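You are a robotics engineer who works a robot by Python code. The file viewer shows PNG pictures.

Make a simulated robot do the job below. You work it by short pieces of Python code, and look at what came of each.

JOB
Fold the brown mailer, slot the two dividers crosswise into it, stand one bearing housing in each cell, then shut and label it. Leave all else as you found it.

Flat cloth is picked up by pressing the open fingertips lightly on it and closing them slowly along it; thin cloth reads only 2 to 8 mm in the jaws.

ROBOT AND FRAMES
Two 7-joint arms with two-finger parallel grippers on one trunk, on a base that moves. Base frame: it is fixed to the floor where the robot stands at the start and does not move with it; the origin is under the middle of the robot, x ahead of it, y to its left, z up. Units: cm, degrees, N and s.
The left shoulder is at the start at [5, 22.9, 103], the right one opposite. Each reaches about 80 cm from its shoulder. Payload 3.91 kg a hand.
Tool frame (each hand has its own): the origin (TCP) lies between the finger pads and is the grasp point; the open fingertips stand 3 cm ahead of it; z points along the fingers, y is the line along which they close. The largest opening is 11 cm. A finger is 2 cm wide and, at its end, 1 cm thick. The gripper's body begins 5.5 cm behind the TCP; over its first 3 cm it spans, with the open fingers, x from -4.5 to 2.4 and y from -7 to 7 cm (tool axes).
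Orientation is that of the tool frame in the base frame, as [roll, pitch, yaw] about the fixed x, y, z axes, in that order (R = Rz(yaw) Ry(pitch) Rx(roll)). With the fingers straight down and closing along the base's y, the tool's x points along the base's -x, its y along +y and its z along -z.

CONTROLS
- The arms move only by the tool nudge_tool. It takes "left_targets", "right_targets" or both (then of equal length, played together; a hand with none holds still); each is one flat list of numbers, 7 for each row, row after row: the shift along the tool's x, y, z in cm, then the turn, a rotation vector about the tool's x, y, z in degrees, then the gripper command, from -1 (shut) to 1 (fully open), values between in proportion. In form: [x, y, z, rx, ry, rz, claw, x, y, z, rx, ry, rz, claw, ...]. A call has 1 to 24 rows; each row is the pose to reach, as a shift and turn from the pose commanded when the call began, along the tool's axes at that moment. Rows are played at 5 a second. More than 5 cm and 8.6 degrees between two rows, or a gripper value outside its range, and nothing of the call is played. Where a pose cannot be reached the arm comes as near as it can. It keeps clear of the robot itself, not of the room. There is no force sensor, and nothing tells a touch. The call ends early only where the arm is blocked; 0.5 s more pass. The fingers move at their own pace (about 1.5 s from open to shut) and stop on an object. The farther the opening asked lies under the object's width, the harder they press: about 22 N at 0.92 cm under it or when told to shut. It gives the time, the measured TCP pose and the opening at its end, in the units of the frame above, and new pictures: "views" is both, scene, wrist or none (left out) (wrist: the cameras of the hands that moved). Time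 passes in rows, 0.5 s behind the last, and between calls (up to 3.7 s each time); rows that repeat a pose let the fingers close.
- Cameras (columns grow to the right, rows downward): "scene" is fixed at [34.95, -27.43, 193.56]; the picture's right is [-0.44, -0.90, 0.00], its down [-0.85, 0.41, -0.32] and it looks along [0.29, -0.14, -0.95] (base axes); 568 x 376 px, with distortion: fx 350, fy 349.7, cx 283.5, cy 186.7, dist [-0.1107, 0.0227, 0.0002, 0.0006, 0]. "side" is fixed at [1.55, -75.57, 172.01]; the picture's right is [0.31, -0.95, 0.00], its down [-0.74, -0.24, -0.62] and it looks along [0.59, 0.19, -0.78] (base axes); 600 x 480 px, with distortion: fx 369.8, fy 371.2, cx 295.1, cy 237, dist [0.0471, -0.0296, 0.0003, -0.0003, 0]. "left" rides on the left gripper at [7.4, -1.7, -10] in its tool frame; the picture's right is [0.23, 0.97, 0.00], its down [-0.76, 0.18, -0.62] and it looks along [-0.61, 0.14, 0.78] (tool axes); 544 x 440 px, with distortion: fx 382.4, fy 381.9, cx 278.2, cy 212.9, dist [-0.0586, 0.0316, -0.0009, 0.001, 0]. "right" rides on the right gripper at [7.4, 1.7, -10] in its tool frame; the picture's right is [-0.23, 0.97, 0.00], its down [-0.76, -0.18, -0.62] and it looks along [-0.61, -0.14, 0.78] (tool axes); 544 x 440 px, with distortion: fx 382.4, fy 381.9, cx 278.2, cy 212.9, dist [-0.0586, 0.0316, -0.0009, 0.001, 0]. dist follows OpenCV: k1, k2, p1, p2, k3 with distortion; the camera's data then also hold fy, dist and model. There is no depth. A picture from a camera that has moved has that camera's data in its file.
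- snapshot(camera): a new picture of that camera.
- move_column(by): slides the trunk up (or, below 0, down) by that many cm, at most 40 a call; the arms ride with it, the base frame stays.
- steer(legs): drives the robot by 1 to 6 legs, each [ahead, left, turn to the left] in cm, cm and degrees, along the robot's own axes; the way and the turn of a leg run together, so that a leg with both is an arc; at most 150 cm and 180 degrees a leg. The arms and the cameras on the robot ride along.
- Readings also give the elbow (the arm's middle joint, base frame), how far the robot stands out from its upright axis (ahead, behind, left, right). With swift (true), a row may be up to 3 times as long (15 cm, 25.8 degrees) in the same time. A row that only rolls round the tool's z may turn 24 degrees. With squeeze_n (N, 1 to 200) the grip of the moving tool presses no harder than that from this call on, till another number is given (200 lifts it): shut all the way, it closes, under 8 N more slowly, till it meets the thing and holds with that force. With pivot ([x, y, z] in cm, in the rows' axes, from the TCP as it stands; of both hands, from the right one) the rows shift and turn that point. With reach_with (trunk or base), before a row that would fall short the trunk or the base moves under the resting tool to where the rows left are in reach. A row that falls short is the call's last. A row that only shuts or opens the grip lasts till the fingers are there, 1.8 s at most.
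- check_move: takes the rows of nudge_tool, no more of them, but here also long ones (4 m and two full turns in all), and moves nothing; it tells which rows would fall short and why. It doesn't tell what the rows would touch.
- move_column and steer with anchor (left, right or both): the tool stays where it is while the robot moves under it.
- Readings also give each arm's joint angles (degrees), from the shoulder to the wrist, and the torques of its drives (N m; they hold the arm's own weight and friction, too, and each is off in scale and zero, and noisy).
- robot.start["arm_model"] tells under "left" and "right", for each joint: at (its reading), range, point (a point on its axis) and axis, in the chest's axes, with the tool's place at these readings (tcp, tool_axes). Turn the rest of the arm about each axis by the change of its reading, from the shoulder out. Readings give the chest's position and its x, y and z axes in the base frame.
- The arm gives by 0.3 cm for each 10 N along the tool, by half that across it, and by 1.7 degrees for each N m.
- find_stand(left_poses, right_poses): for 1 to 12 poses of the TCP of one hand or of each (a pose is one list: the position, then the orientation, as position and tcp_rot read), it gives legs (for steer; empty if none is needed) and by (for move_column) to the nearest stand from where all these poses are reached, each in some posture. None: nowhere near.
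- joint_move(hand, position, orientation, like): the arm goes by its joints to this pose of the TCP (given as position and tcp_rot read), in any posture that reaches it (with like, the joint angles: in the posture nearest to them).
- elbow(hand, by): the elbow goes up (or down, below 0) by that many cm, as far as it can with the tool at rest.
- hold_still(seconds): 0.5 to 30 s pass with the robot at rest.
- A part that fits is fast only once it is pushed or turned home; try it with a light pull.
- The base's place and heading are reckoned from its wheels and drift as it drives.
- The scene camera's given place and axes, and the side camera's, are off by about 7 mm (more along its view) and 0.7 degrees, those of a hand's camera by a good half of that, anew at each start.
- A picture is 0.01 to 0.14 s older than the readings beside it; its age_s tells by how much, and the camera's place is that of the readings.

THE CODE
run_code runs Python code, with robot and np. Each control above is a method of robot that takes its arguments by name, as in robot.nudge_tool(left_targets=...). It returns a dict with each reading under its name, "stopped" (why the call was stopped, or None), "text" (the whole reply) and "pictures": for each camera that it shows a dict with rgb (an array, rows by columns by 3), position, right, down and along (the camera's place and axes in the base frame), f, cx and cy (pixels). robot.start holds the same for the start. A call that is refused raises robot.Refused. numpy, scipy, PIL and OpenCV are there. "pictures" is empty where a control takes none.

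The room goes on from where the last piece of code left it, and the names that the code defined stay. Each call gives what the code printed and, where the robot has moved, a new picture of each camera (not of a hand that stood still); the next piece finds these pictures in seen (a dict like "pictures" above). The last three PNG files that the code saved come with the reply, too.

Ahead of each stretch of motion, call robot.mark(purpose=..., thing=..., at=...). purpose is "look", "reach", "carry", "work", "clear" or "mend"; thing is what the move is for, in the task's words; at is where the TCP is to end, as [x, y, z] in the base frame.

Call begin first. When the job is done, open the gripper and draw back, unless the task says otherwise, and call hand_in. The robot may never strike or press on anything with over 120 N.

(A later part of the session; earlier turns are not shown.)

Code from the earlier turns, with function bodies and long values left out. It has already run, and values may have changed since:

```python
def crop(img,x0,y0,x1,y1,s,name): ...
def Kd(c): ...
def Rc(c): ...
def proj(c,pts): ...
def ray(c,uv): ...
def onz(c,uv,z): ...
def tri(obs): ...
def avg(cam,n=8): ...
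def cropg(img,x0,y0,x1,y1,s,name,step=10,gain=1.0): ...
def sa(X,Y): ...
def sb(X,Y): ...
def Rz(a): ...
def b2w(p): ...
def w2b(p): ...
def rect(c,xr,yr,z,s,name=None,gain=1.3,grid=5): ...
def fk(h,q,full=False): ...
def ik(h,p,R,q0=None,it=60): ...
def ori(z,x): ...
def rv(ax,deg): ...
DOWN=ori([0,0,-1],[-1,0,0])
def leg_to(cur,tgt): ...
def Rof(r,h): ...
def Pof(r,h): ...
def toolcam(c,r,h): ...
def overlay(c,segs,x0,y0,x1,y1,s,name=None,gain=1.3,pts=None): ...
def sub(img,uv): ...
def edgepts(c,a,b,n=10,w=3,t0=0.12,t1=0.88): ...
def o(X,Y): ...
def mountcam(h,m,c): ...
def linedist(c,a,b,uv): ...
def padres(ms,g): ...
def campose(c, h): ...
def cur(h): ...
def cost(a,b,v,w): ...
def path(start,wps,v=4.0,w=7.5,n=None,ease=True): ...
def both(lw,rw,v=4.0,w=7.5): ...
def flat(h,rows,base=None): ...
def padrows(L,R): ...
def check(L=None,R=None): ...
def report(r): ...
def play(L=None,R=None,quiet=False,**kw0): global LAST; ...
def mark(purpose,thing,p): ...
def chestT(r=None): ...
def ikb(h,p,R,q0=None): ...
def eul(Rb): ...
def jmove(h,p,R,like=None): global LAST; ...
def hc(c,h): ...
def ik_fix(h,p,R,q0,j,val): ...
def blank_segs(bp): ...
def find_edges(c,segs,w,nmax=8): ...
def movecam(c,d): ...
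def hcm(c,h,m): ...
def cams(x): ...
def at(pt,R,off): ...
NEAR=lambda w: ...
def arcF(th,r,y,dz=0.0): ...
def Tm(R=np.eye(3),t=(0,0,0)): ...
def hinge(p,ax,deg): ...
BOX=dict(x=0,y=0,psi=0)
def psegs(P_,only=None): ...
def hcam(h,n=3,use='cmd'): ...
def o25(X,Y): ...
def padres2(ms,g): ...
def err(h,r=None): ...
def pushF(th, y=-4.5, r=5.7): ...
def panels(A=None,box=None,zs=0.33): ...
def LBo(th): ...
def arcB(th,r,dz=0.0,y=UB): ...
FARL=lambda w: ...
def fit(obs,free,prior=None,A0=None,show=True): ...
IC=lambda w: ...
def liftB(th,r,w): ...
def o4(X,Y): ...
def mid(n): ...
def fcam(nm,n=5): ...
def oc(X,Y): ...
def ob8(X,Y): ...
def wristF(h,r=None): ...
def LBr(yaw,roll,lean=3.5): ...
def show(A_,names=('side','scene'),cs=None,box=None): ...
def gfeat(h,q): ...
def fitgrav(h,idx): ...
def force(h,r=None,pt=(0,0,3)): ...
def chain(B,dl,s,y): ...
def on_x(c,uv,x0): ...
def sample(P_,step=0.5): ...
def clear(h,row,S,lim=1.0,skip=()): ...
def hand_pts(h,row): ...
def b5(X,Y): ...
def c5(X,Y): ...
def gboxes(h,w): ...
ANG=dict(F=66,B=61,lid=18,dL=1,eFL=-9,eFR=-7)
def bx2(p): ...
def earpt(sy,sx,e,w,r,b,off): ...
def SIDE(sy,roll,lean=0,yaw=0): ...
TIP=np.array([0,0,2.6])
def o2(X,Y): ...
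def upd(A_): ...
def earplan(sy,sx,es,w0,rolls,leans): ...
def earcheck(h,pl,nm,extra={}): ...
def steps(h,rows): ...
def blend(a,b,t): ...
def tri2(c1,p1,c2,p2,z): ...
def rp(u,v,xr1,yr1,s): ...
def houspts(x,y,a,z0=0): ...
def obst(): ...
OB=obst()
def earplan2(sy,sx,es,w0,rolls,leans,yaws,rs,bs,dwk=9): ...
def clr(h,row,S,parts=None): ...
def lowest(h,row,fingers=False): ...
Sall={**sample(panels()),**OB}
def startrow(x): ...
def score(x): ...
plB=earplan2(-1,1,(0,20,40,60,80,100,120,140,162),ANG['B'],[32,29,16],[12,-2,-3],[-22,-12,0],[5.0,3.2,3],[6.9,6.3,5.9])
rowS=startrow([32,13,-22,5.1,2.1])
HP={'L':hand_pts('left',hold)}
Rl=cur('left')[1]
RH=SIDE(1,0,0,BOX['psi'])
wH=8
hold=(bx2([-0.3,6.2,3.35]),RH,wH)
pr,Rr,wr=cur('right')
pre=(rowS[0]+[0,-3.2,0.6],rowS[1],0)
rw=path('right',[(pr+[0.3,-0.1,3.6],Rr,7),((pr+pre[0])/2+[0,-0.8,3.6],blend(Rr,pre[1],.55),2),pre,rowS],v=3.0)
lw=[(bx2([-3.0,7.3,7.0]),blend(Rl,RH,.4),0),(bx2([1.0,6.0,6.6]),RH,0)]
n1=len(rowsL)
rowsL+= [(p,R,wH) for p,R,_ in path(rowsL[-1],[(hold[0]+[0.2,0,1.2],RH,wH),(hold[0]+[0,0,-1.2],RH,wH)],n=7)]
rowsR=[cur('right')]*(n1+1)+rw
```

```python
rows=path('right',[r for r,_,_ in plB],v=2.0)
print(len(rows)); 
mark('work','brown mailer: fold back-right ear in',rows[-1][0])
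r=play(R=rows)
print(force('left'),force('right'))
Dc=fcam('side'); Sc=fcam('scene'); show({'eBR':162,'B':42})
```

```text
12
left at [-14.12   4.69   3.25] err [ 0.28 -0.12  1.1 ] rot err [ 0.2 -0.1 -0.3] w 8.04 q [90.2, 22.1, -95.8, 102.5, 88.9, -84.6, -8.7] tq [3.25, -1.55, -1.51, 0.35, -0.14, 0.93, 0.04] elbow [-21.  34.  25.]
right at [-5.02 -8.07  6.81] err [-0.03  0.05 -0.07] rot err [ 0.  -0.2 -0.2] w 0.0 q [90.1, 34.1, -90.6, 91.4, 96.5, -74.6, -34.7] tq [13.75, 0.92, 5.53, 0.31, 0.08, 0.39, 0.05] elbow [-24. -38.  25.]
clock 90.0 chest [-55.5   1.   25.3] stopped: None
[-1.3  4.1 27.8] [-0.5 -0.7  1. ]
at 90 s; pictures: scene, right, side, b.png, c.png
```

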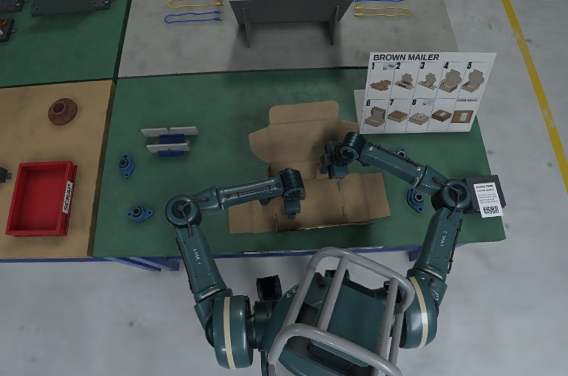

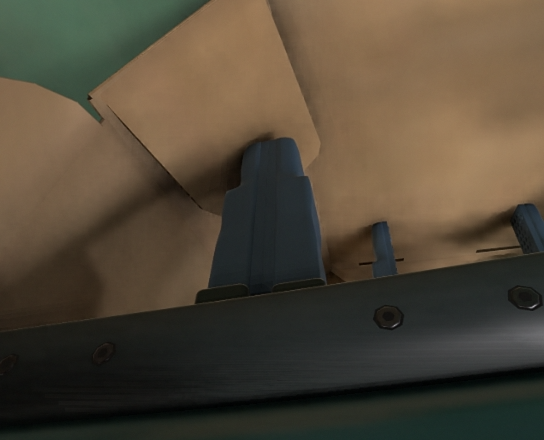

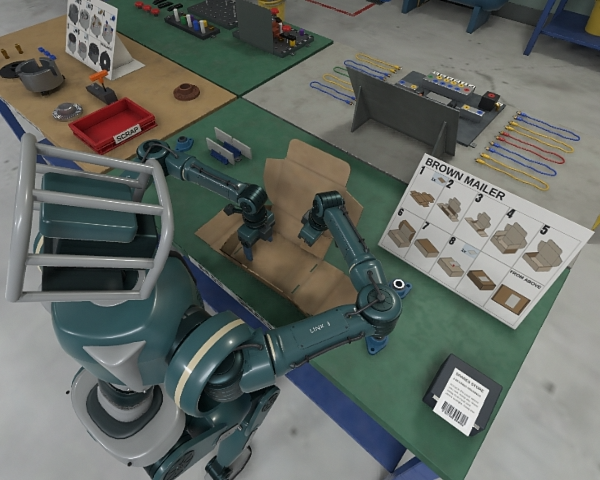

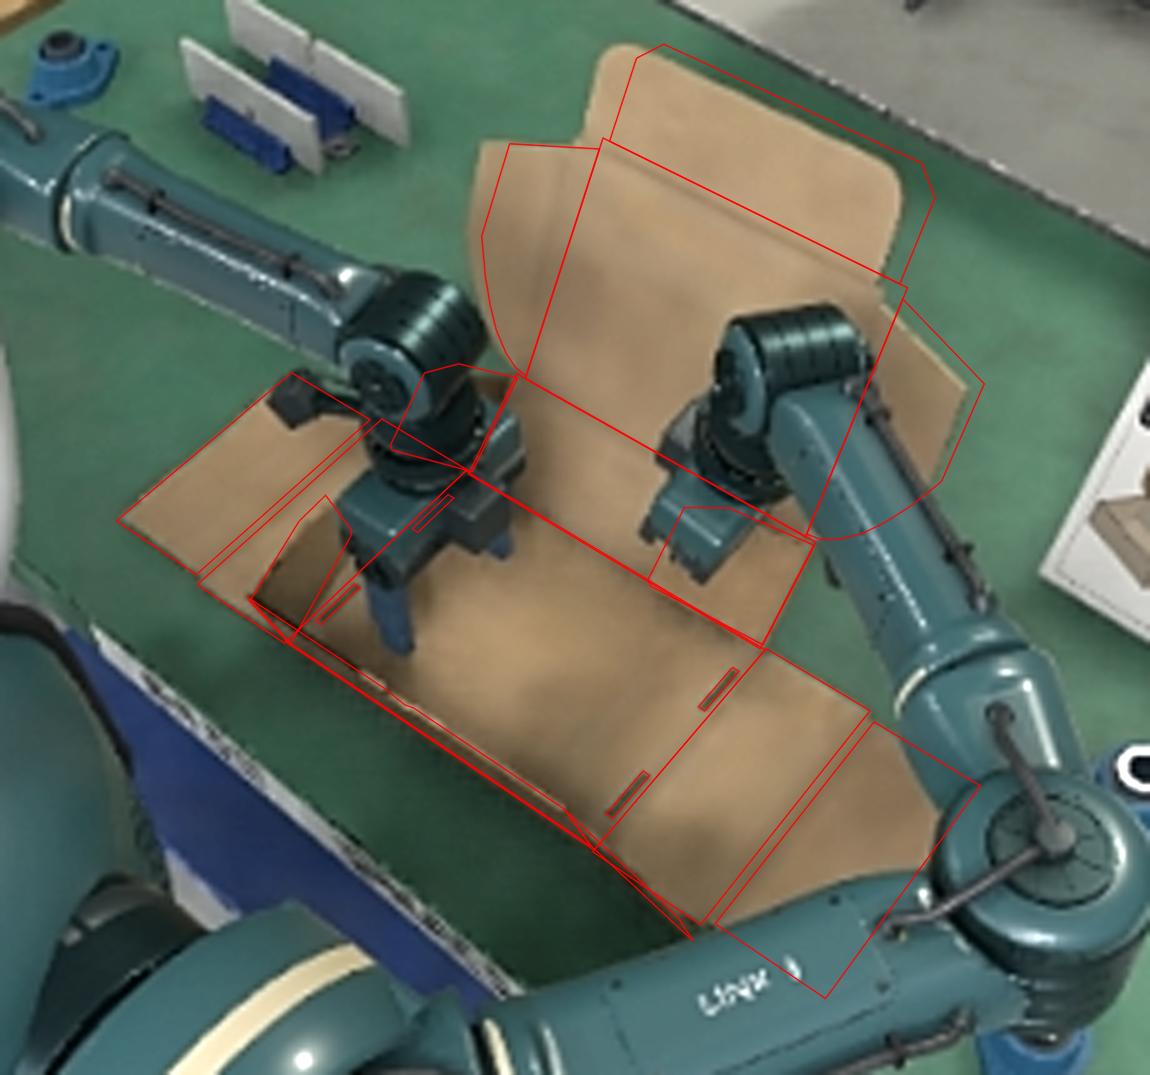

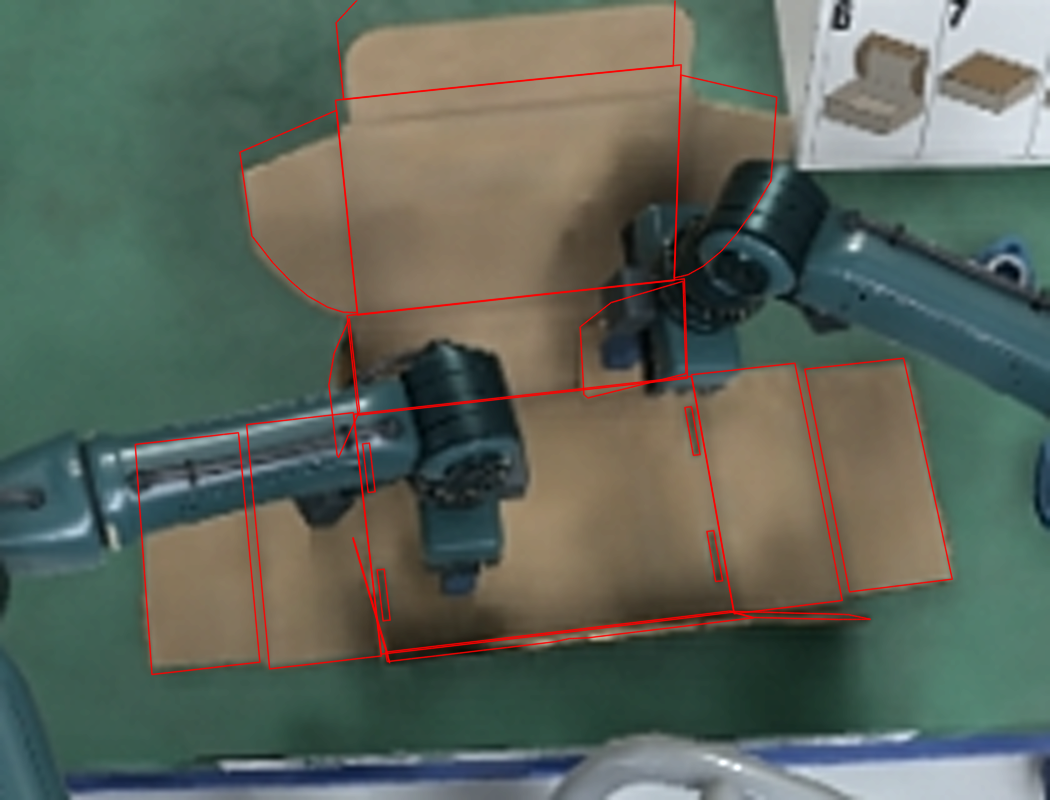

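```python
ANG.update(B=50,eBR=80,eFL=84)
plF=earplan(-1,-1,(-15,0,20,40,60,80,100,120,140,160),ANG['F'],[28,24,12],[20,12,4])
R0=cur('right')[1]; R1=plF[0][0][1]
w1=(at(earpt(-1,1,125,50,3.0,7.0,1.2),blend(R0,R1,.15),TIP),blend(R0,R1,.15),0)
w2=(at(bx2([-2,-11.5,9.0]),blend(R0,R1,.5),TIP),blend(R0,R1,.5),0)
w3=(at(bx2([-11.5,-15.0,10.0]),blend(R0,R1,.9),TIP),blend(R0,R1,.9),0)
tipF=earpt(-1,-1,-36,ANG['F'],4.4,6.2,1.2)
w4=(at(tipF+[0,0,3.5],R1,TIP),R1,0); w5=(at(tipF,R1,TIP),R1,0)
rowsA=path('right',[w1,w2,w3,w4,w5],v=3.5)
rowsB=path(rowsA[-1],[r for r,_,_ in plF],v=2.0)
S={**sample(panels()),**OB,'L':hand_pts('left',cur('left'))}
for row in rowsA: print(row[0].round(1),round(ikb('right',row[0],row[1])[4]),clear('right',row,S,1.5))
for row in rowsB: print(row[0].round(1),round(ikb('right',row[0],row[1])[4]),clear('right',row,{'L':S['L'],'F':S['F']},3))
check(R=rowsA+rowsB)
```

```text
[-6.1 -9.   7.8] 36 rail/lid:1.4 rail/dR:1.3
[ -8.7 -10.7   9.3] 34 
[-11.6 -12.2  10.4] 33 
[-14.6 -13.5  11.3] 32 
[-17.7 -14.9  11.7] 29 
[-20.8 -16.3  12. ] 24 
[-24.  -17.6  12.2] 20 
[-26.4 -18.5  10.3] 16 
[-26.9 -18.6   7. ] 15 f-/eFR:1.0
[-26.9 -18.6   5.3] 16 f-/eFR:0.4
[-26.  -19.1   5.3] 18 
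[-24.2 -19.9   5.3] 22 
[-22.3 -20.2   5.4] 26 
[-20.4 -20.    5.6] 28 
[-18.7 -19.1   6. ] 30 
[-17.5 -17.6   6.5] 30 
[-17.  -15.8   7. ] 30 
[-16.9 -13.9   7.3] 30 
[-17.4 -12.1   7.5] 28 
[-18.4 -10.4   7.4] 26 
[-19.7  -8.9   7.1] 23 f+/F:2.2
[-20.5  -8.4   6.8] 21 f+/F:1.4 f-/F:2.3
22 rows: every row is in reach
at 90 s; pictures: scene, side
```

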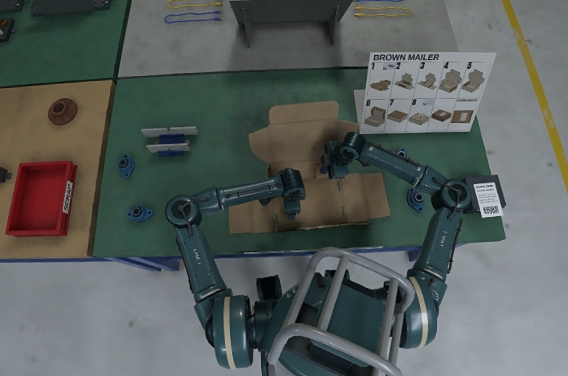

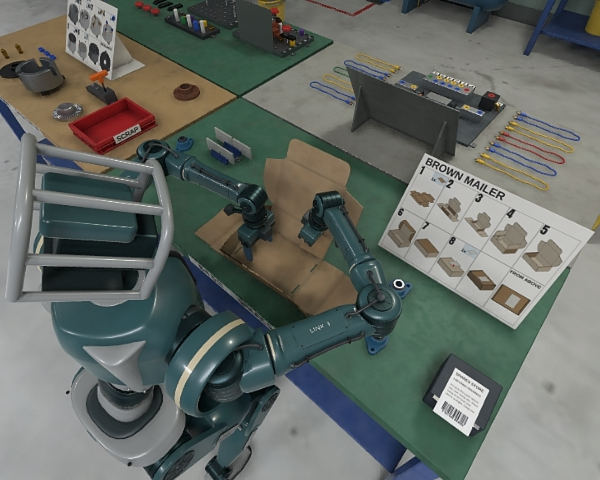

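```python
mark('reach','brown mailer: front-right ear',rowsA[-1][0])
r=play(R=rowsA,quiet=True)
mark('work','brown mailer: fold front-right ear in',rowsB[-1][0])
r=play(R=rowsB)
print(force('left'),force('right'))
Dc=fcam('side'); Sc=fcam('scene'); show({'eFR':160})
```

```text
left at [-14.12   4.69   3.25] err [ 0.28 -0.12  1.1 ] rot err [ 0.  -0.  -0.3] w 8.04 q [91.0, 22.0, -96.9, 102.5, 89.5, -83.5, -8.7] tq [3.1, -1.55, -1.58, 0.45, -0.07, 0.92, 0.02] elbow [-21.  34.  26.]
right at [-20.4   -8.41   6.9 ] err [ 0.05 -0.03  0.12] rot err [ 0.1 -0.1  0.2] w 0.0 q [91.5, 42.9, -91.9, 122.5, 96.9, -77.5, -12.0] tq [10.27, 0.68, 5.29, 0.01, 0.34, 0.25, 0.01] elbow [-26. -41.  26.]
clock 95.4 chest [-55.6   0.9  25.4] stopped: None
[-1.   4.2 28. ] [ 0.9 -0.3 -0.9]
at 95 s; pictures: scene, right, side, b.png, c.png
```

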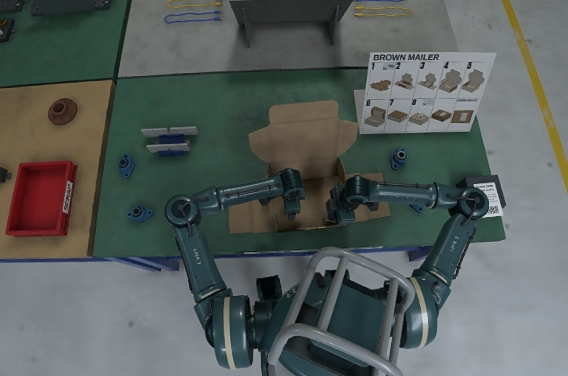

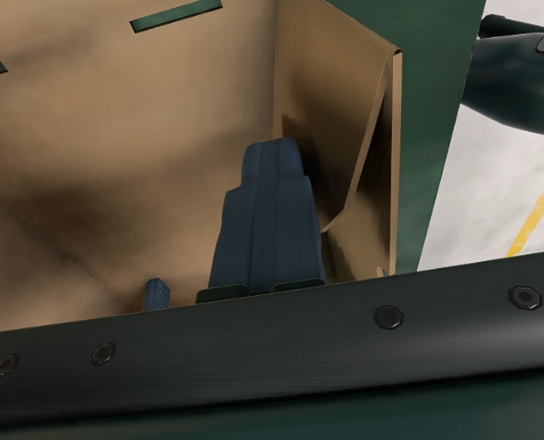

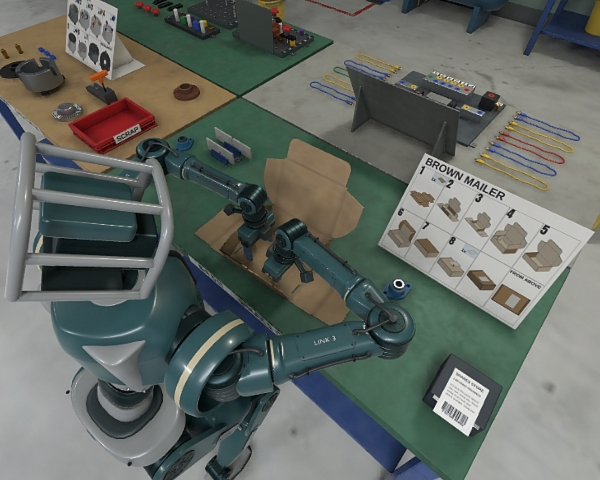

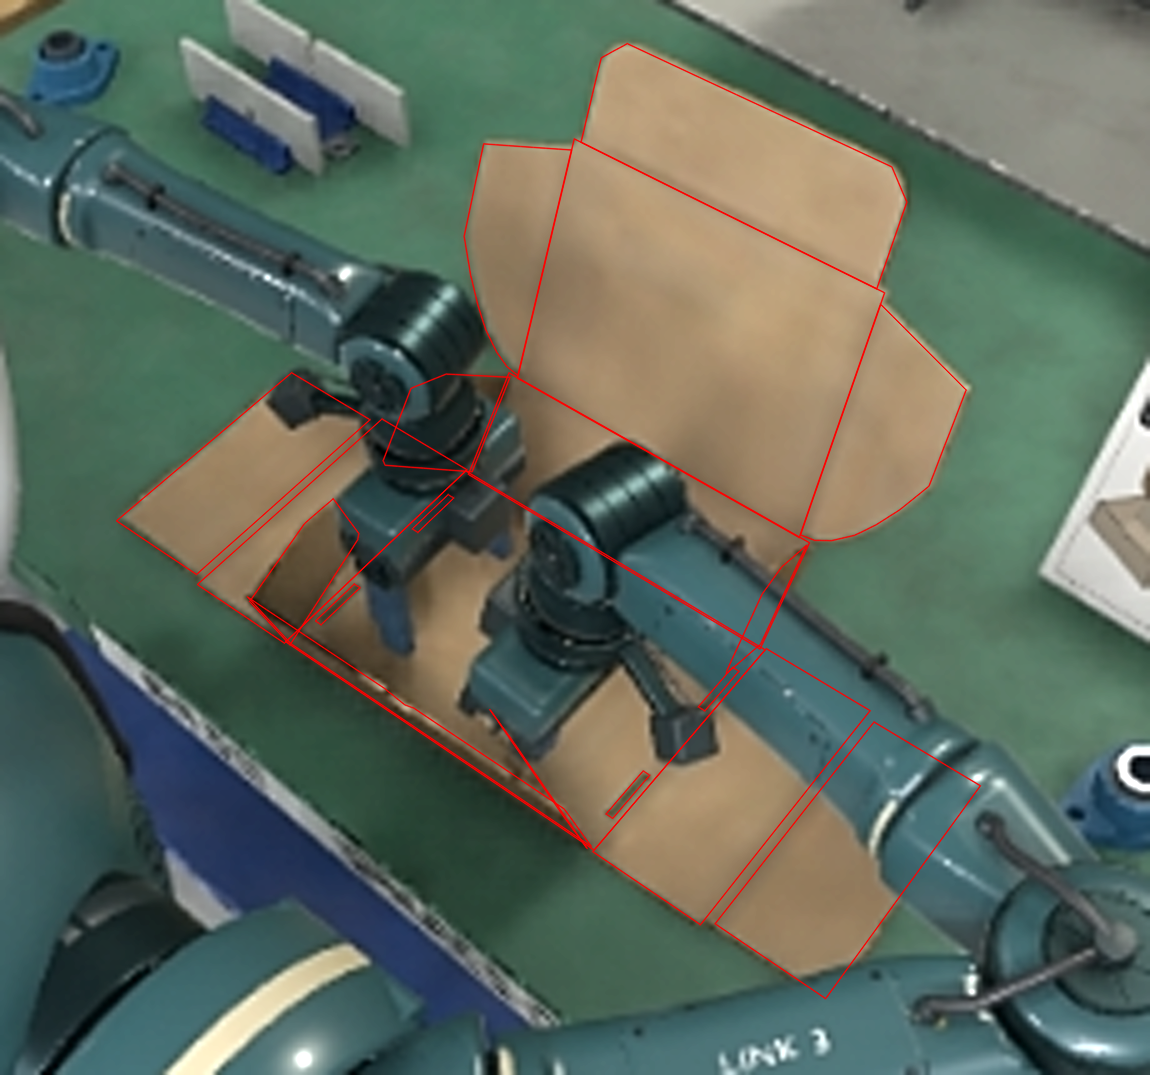

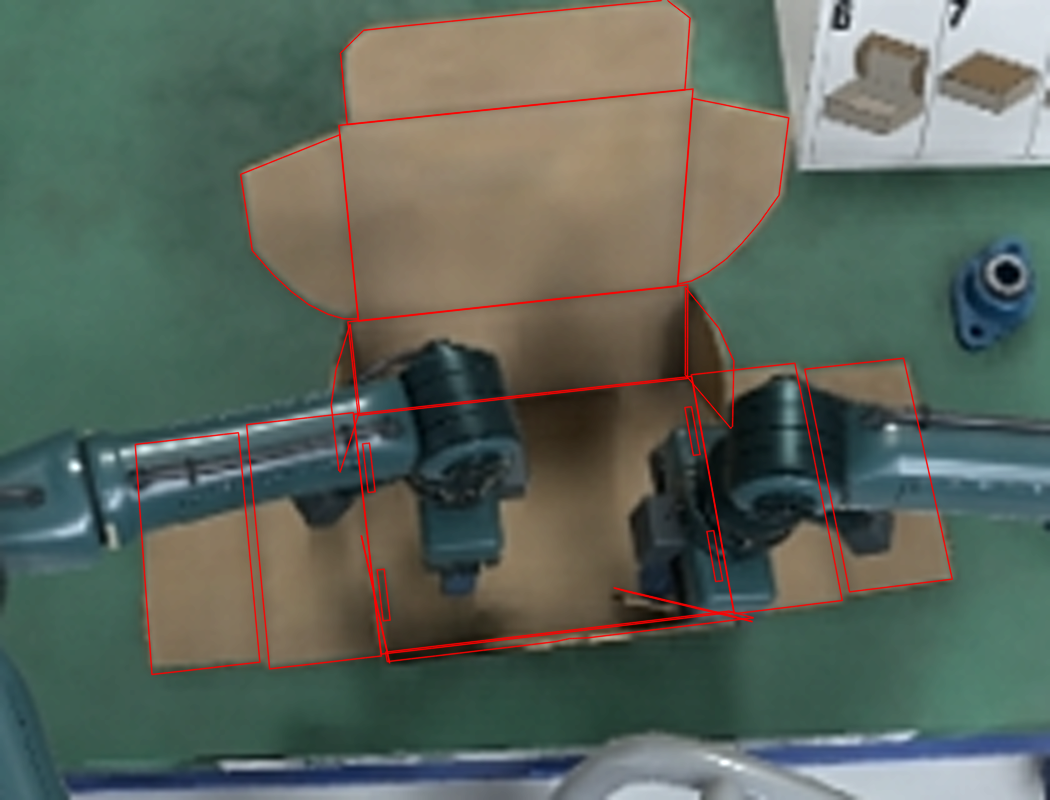

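```python
ANG.update(eFR=84)
def DN(sy,roll=0,lean=0,yaw=None):
    return rv([0,0,1],BOX['psi'] if yaw is None else yaw)@rv([0,1,0],lean)@rv([-sy,0,0],roll)@DOWN
def padrow(sy,s,z,w,R,x=-0.3):
    """outer finger's pad tip at blank coords (x, sy*s, z)"""
    return (at(bx2([x,sy*s,z]),R,[0,sy*w/2,3.05]),R,w)
R1=DN(-1,4); W1=7.5
R0=cur('right')[1]
preR=padrow(-1,27.6,2.0,W1,R1)
wps=[(bx2([-3.2,-8.0,8.0]),blend(R0,R1,.06),0),(bx2([-0.5,-9.5,12.5]),blend(R0,R1,.2),0),(bx2([-0.5,-17,13.5]),blend(R0,R1,.5),2),(preR[0]+[0,0.6,4.5],blend(R0,R1,.85),W1),preR]
rows=path('right',wps,v=3.5,w=8.2)
S={**sample(panels()),**OB,'L':hand_pts('left',cur('left'))}
q=None
for row in rows:
    q,er,_,el,mg=ikb('right',row[0],row[1],q); print(row[0].round(1),round(row[2],1),round(mg),np.round(q),clear('right',row,S,2.0))
check(R=rows)
```

```text
[-18.9  -8.8   7.1] 0.0 25 [ 89.  43. -89. 119.  97. -80. -12.] 
[-16.2  -9.7   8.8] 0.0 30 [ 92.  43. -89. 114.  99. -82. -11.] 
[-14.6 -10.4  11.7] 0.0 31 [ 96.  42. -89. 111. 103. -84.  -7.] 
[-14.2 -11.8  12.8] 0.3 30 [ 98.  44. -89. 111. 104. -85.  -1.] 
[-14.2 -14.   13.2] 0.9 29 [ 99.  48. -89. 112. 104. -86.   4.] 
[-14.1 -16.6  13.4] 1.5 28 [100.  52. -90. 112. 104. -87.   9.] 
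[-14.1 -18.7  13.5] 2.2 27 [100.  55. -90. 113. 104. -88.  14.] 
[-14.  -20.7  13.1] 3.6 26 [100.  57. -90. 113. 103. -89.  20.] 
[-13.9 -22.6  12.2] 5.0 26 [ 99.  60. -90. 113. 101. -89.  25.] 
[-13.8 -24.1  10.9] 6.4 26 [ 97.  62. -90. 113.  99. -89.  31.] 
[-13.7 -25.    9.5] 7.5 26 [ 94.  63. -90. 113.  97. -89.  38.] 
[-13.7 -25.4   6.9] 7.5 28 [ 90.  63. -89. 113.  93. -87.  45.] 
[-13.7 -25.5   5.3] 7.5 29 [ 87.  63. -88. 113.  91. -86.  49.] f-/iR:1.8
13 rows: every row is in reach
at 95 s; pictures: scene, side
```

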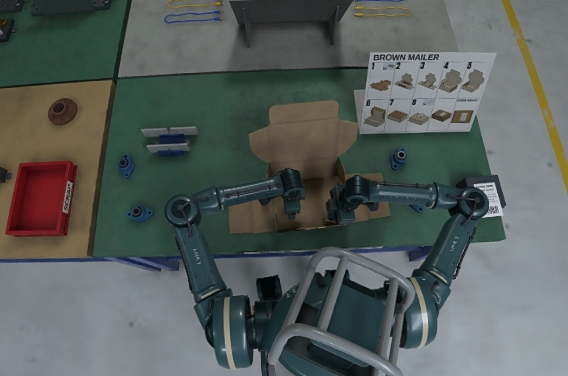

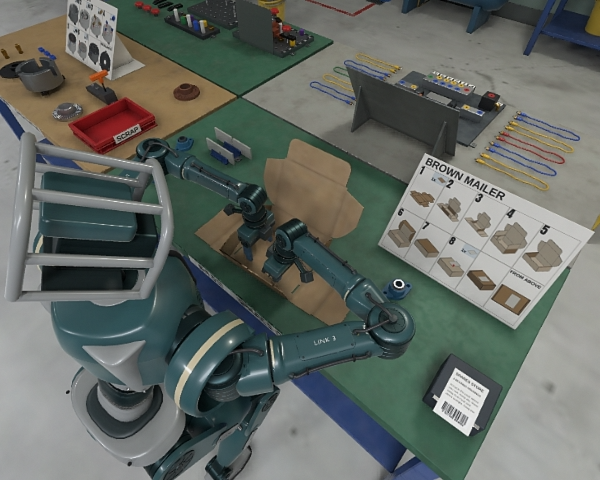

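```python
mark('reach','brown mailer: edge of the right side panel',rows[-1][0])
r=play(R=rows)
print(force('left'),force('right'))
Dc=fcam('side'); Sc=fcam('scene'); show({},names=('scene',))
Rc_=hcam('right'); overlay(Rc_,psegs(panels()),0,0,544,440,2,'a.png',1.3)
rect(Rc_,(-24,-3),(-33,-8),0.33,40,'b.png',1.3,grid=1000);
```

```text
left at [-14.12   4.69   3.25] err [ 0.28 -0.12  1.1 ] rot err [ 0.  -0.  -0.3] w 8.04 q [91.2, 22.1, -96.7, 102.6, 89.7, -83.7, -8.7] tq [2.95, -1.85, -1.7, -0.01, -0.09, 0.93, -0.01] elbow [-21.  34.  26.]
right at [-13.83 -25.31   5.25] err [-0.09  0.15 -0.05] rot err [-0.3 -0.3 -0.1] w 7.52 q [97.4, 62.4, -100.8, 113.2, 93.8, -81.8, 49.3] tq [9.66, 0.02, 5.08, -0.34, 0.05, 0.12, -0.03] elbow [-34. -48.  27.]
clock 98.5 chest [-55.6   0.9  25.2] stopped: None
[-1.2  4.2 28.5] [-0.2 -0.2  0.9]
at 98 s; pictures: scene, right, side, c.png, a.png, b.png
```

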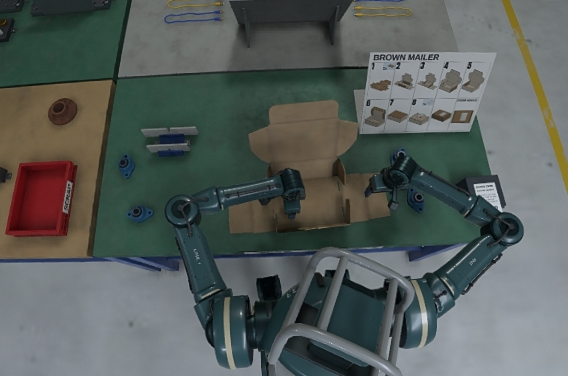

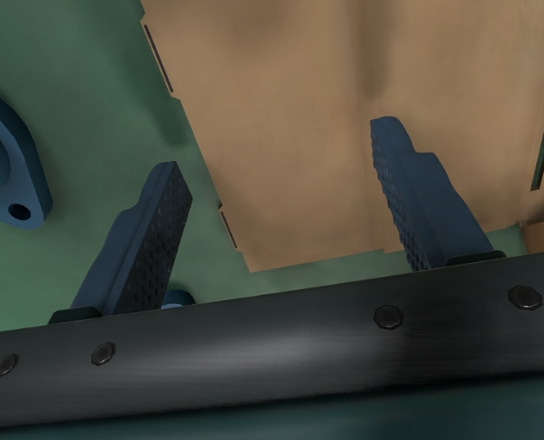

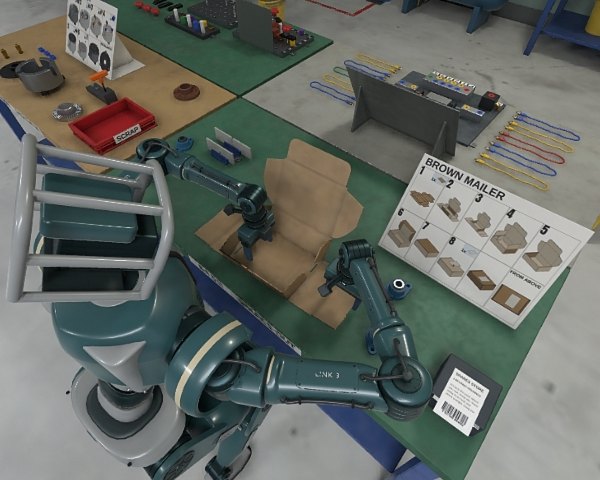

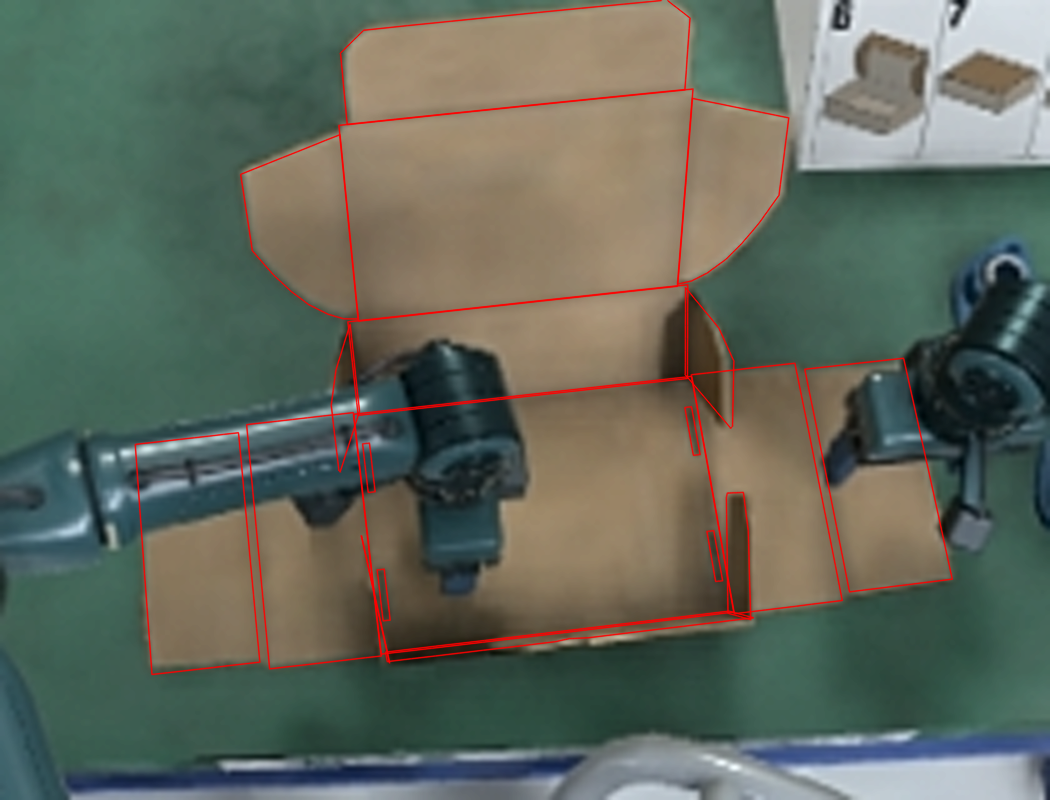

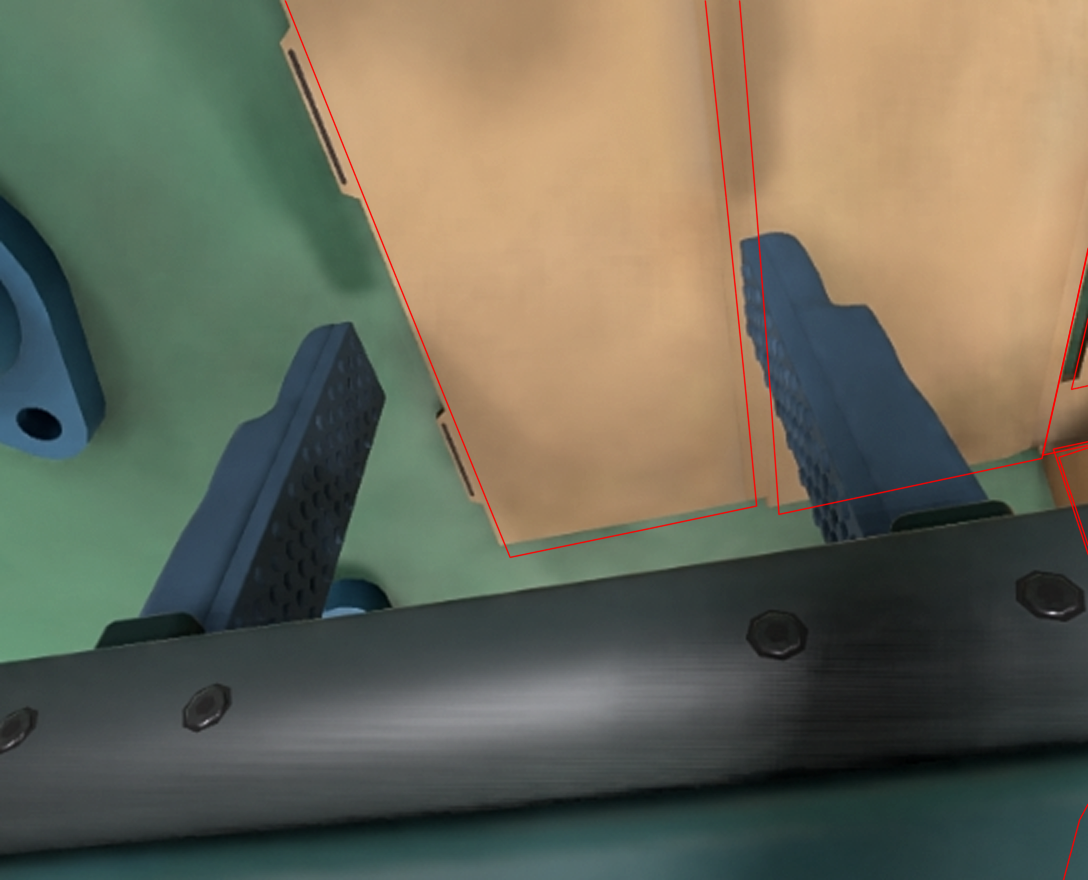

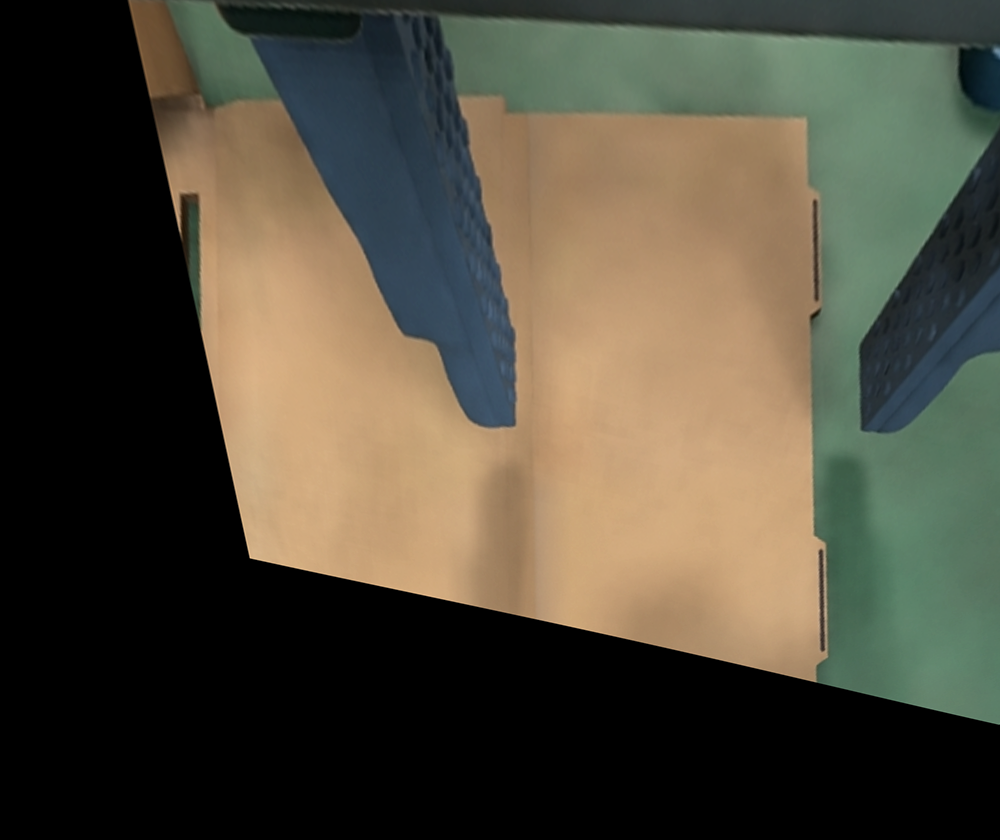

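```python
def liftrows(sy,R,w,s_edge,x=-0.3,phis=(6,14,24,36,49,62,75,86)):
    rows=[padrow(sy,s_edge+0.6,0.6,w,R,x),padrow(sy,s_edge+0.45,-0.15,w,R,x),padrow(sy,s_edge-0.3,-0.15,w,R,x),padrow(sy,s_edge-0.85,-0.15,w,R,x)]
    for ph in phis:
        rho=7.7-np.interp(ph,[0,25,45,70,90],[0.85,0.8,0.6,0.5,0.5]); c=s_edge-7.7
        rows.append(padrow(sy,c+rho*np.cos(np.radians(ph))+0.12*np.sin(np.radians(ph)),0.2-0.35+rho*np.sin(np.radians(ph)),w,R,x))
    return rows
rows=liftrows(-1,R1,W1,26.85)
S={**sample(panels()),**OB,'L':hand_pts('left',cur('left'))}
for row in rows: print(row[0].round(2),clear('right',row,S,1.5,skip=('iR',)))
print(steps('right',rows))
```

```text
[-13.75 -25.3    3.9 ] f+/sR:0.8
[-13.75 -25.15   3.15] f+/sR:0.1
[-13.77 -24.4    3.15] f+/sR:0.0
[-13.78 -23.85   3.15] f+/sR:0.0
[-13.78 -23.84   3.87] f+/sR:0.7
[-13.78 -23.71   4.82] 
[-13.79 -23.35   5.96] 
[-13.8  -22.75   7.27] 
[-13.83 -21.76   8.52] 
[-13.85 -20.48   9.48] 
[-13.89 -18.98  10.11] f+/eFR:1.1
[-13.92 -17.63  10.34] f+/eFR:1.0
[(1.4, 0.0), (0.8, 0.0), (0.8, 0.0), (0.6, 0.0), (0.7, 0.0), (1.0, 0.0), (1.2, 0.0), (1.4, 0.0), (1.6, 0.0), (1.6, 0.0), (1.6, 0.0), (1.4, 0.0)]
at 98 s; pictures: none, as the robot has not moved
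```

```python
mark('work','brown mailer: crease the right inner wall up',rows[-1][0])
r=play(R=rows)
print(force('left'),force('right',pt=(0,-3.75,3)))
Dc=fcam('side'); Sc=fcam('scene'); A_={'tR':60,'iR':26}; show(A_)
Rc_=hcam('right',use='m'); overlay(Rc_,psegs(panels(A_)),0,0,544,440,2,'a.png',1.3);
```

```text
left at [-14.13   4.7    3.25] err [ 0.28 -0.11  1.1 ] rot err [ 0.  -0.  -0.3] w 8.04 q [91.2, 22.1, -96.7, 102.6, 89.8, -83.7, -8.8] tq [3.16, -1.58, -1.48, 0.01, -0.08, 0.94, 0.03] elbow [-21.  34.  26.]
right at [-13.9  -17.8   10.42] err [ 0.02 -0.17  0.08] rot err [-0.5 -0.2 -0.1] w 7.55 q [101.9, 50.5, -96.3, 113.2, 99.6, -86.6, 61.2] tq [8.42, -1.66, 3.79, -0.33, 0.78, 0.29, -0.03] elbow [-29. -45.  29.]
clock 101.8 chest [-55.6   0.9  25.1] stopped: None
[-1.1  4.3 27.8] [ 2.2 -1.9  5.4]
at 102 s; pictures: scene, right, side, b.png, c.png, a.png
```

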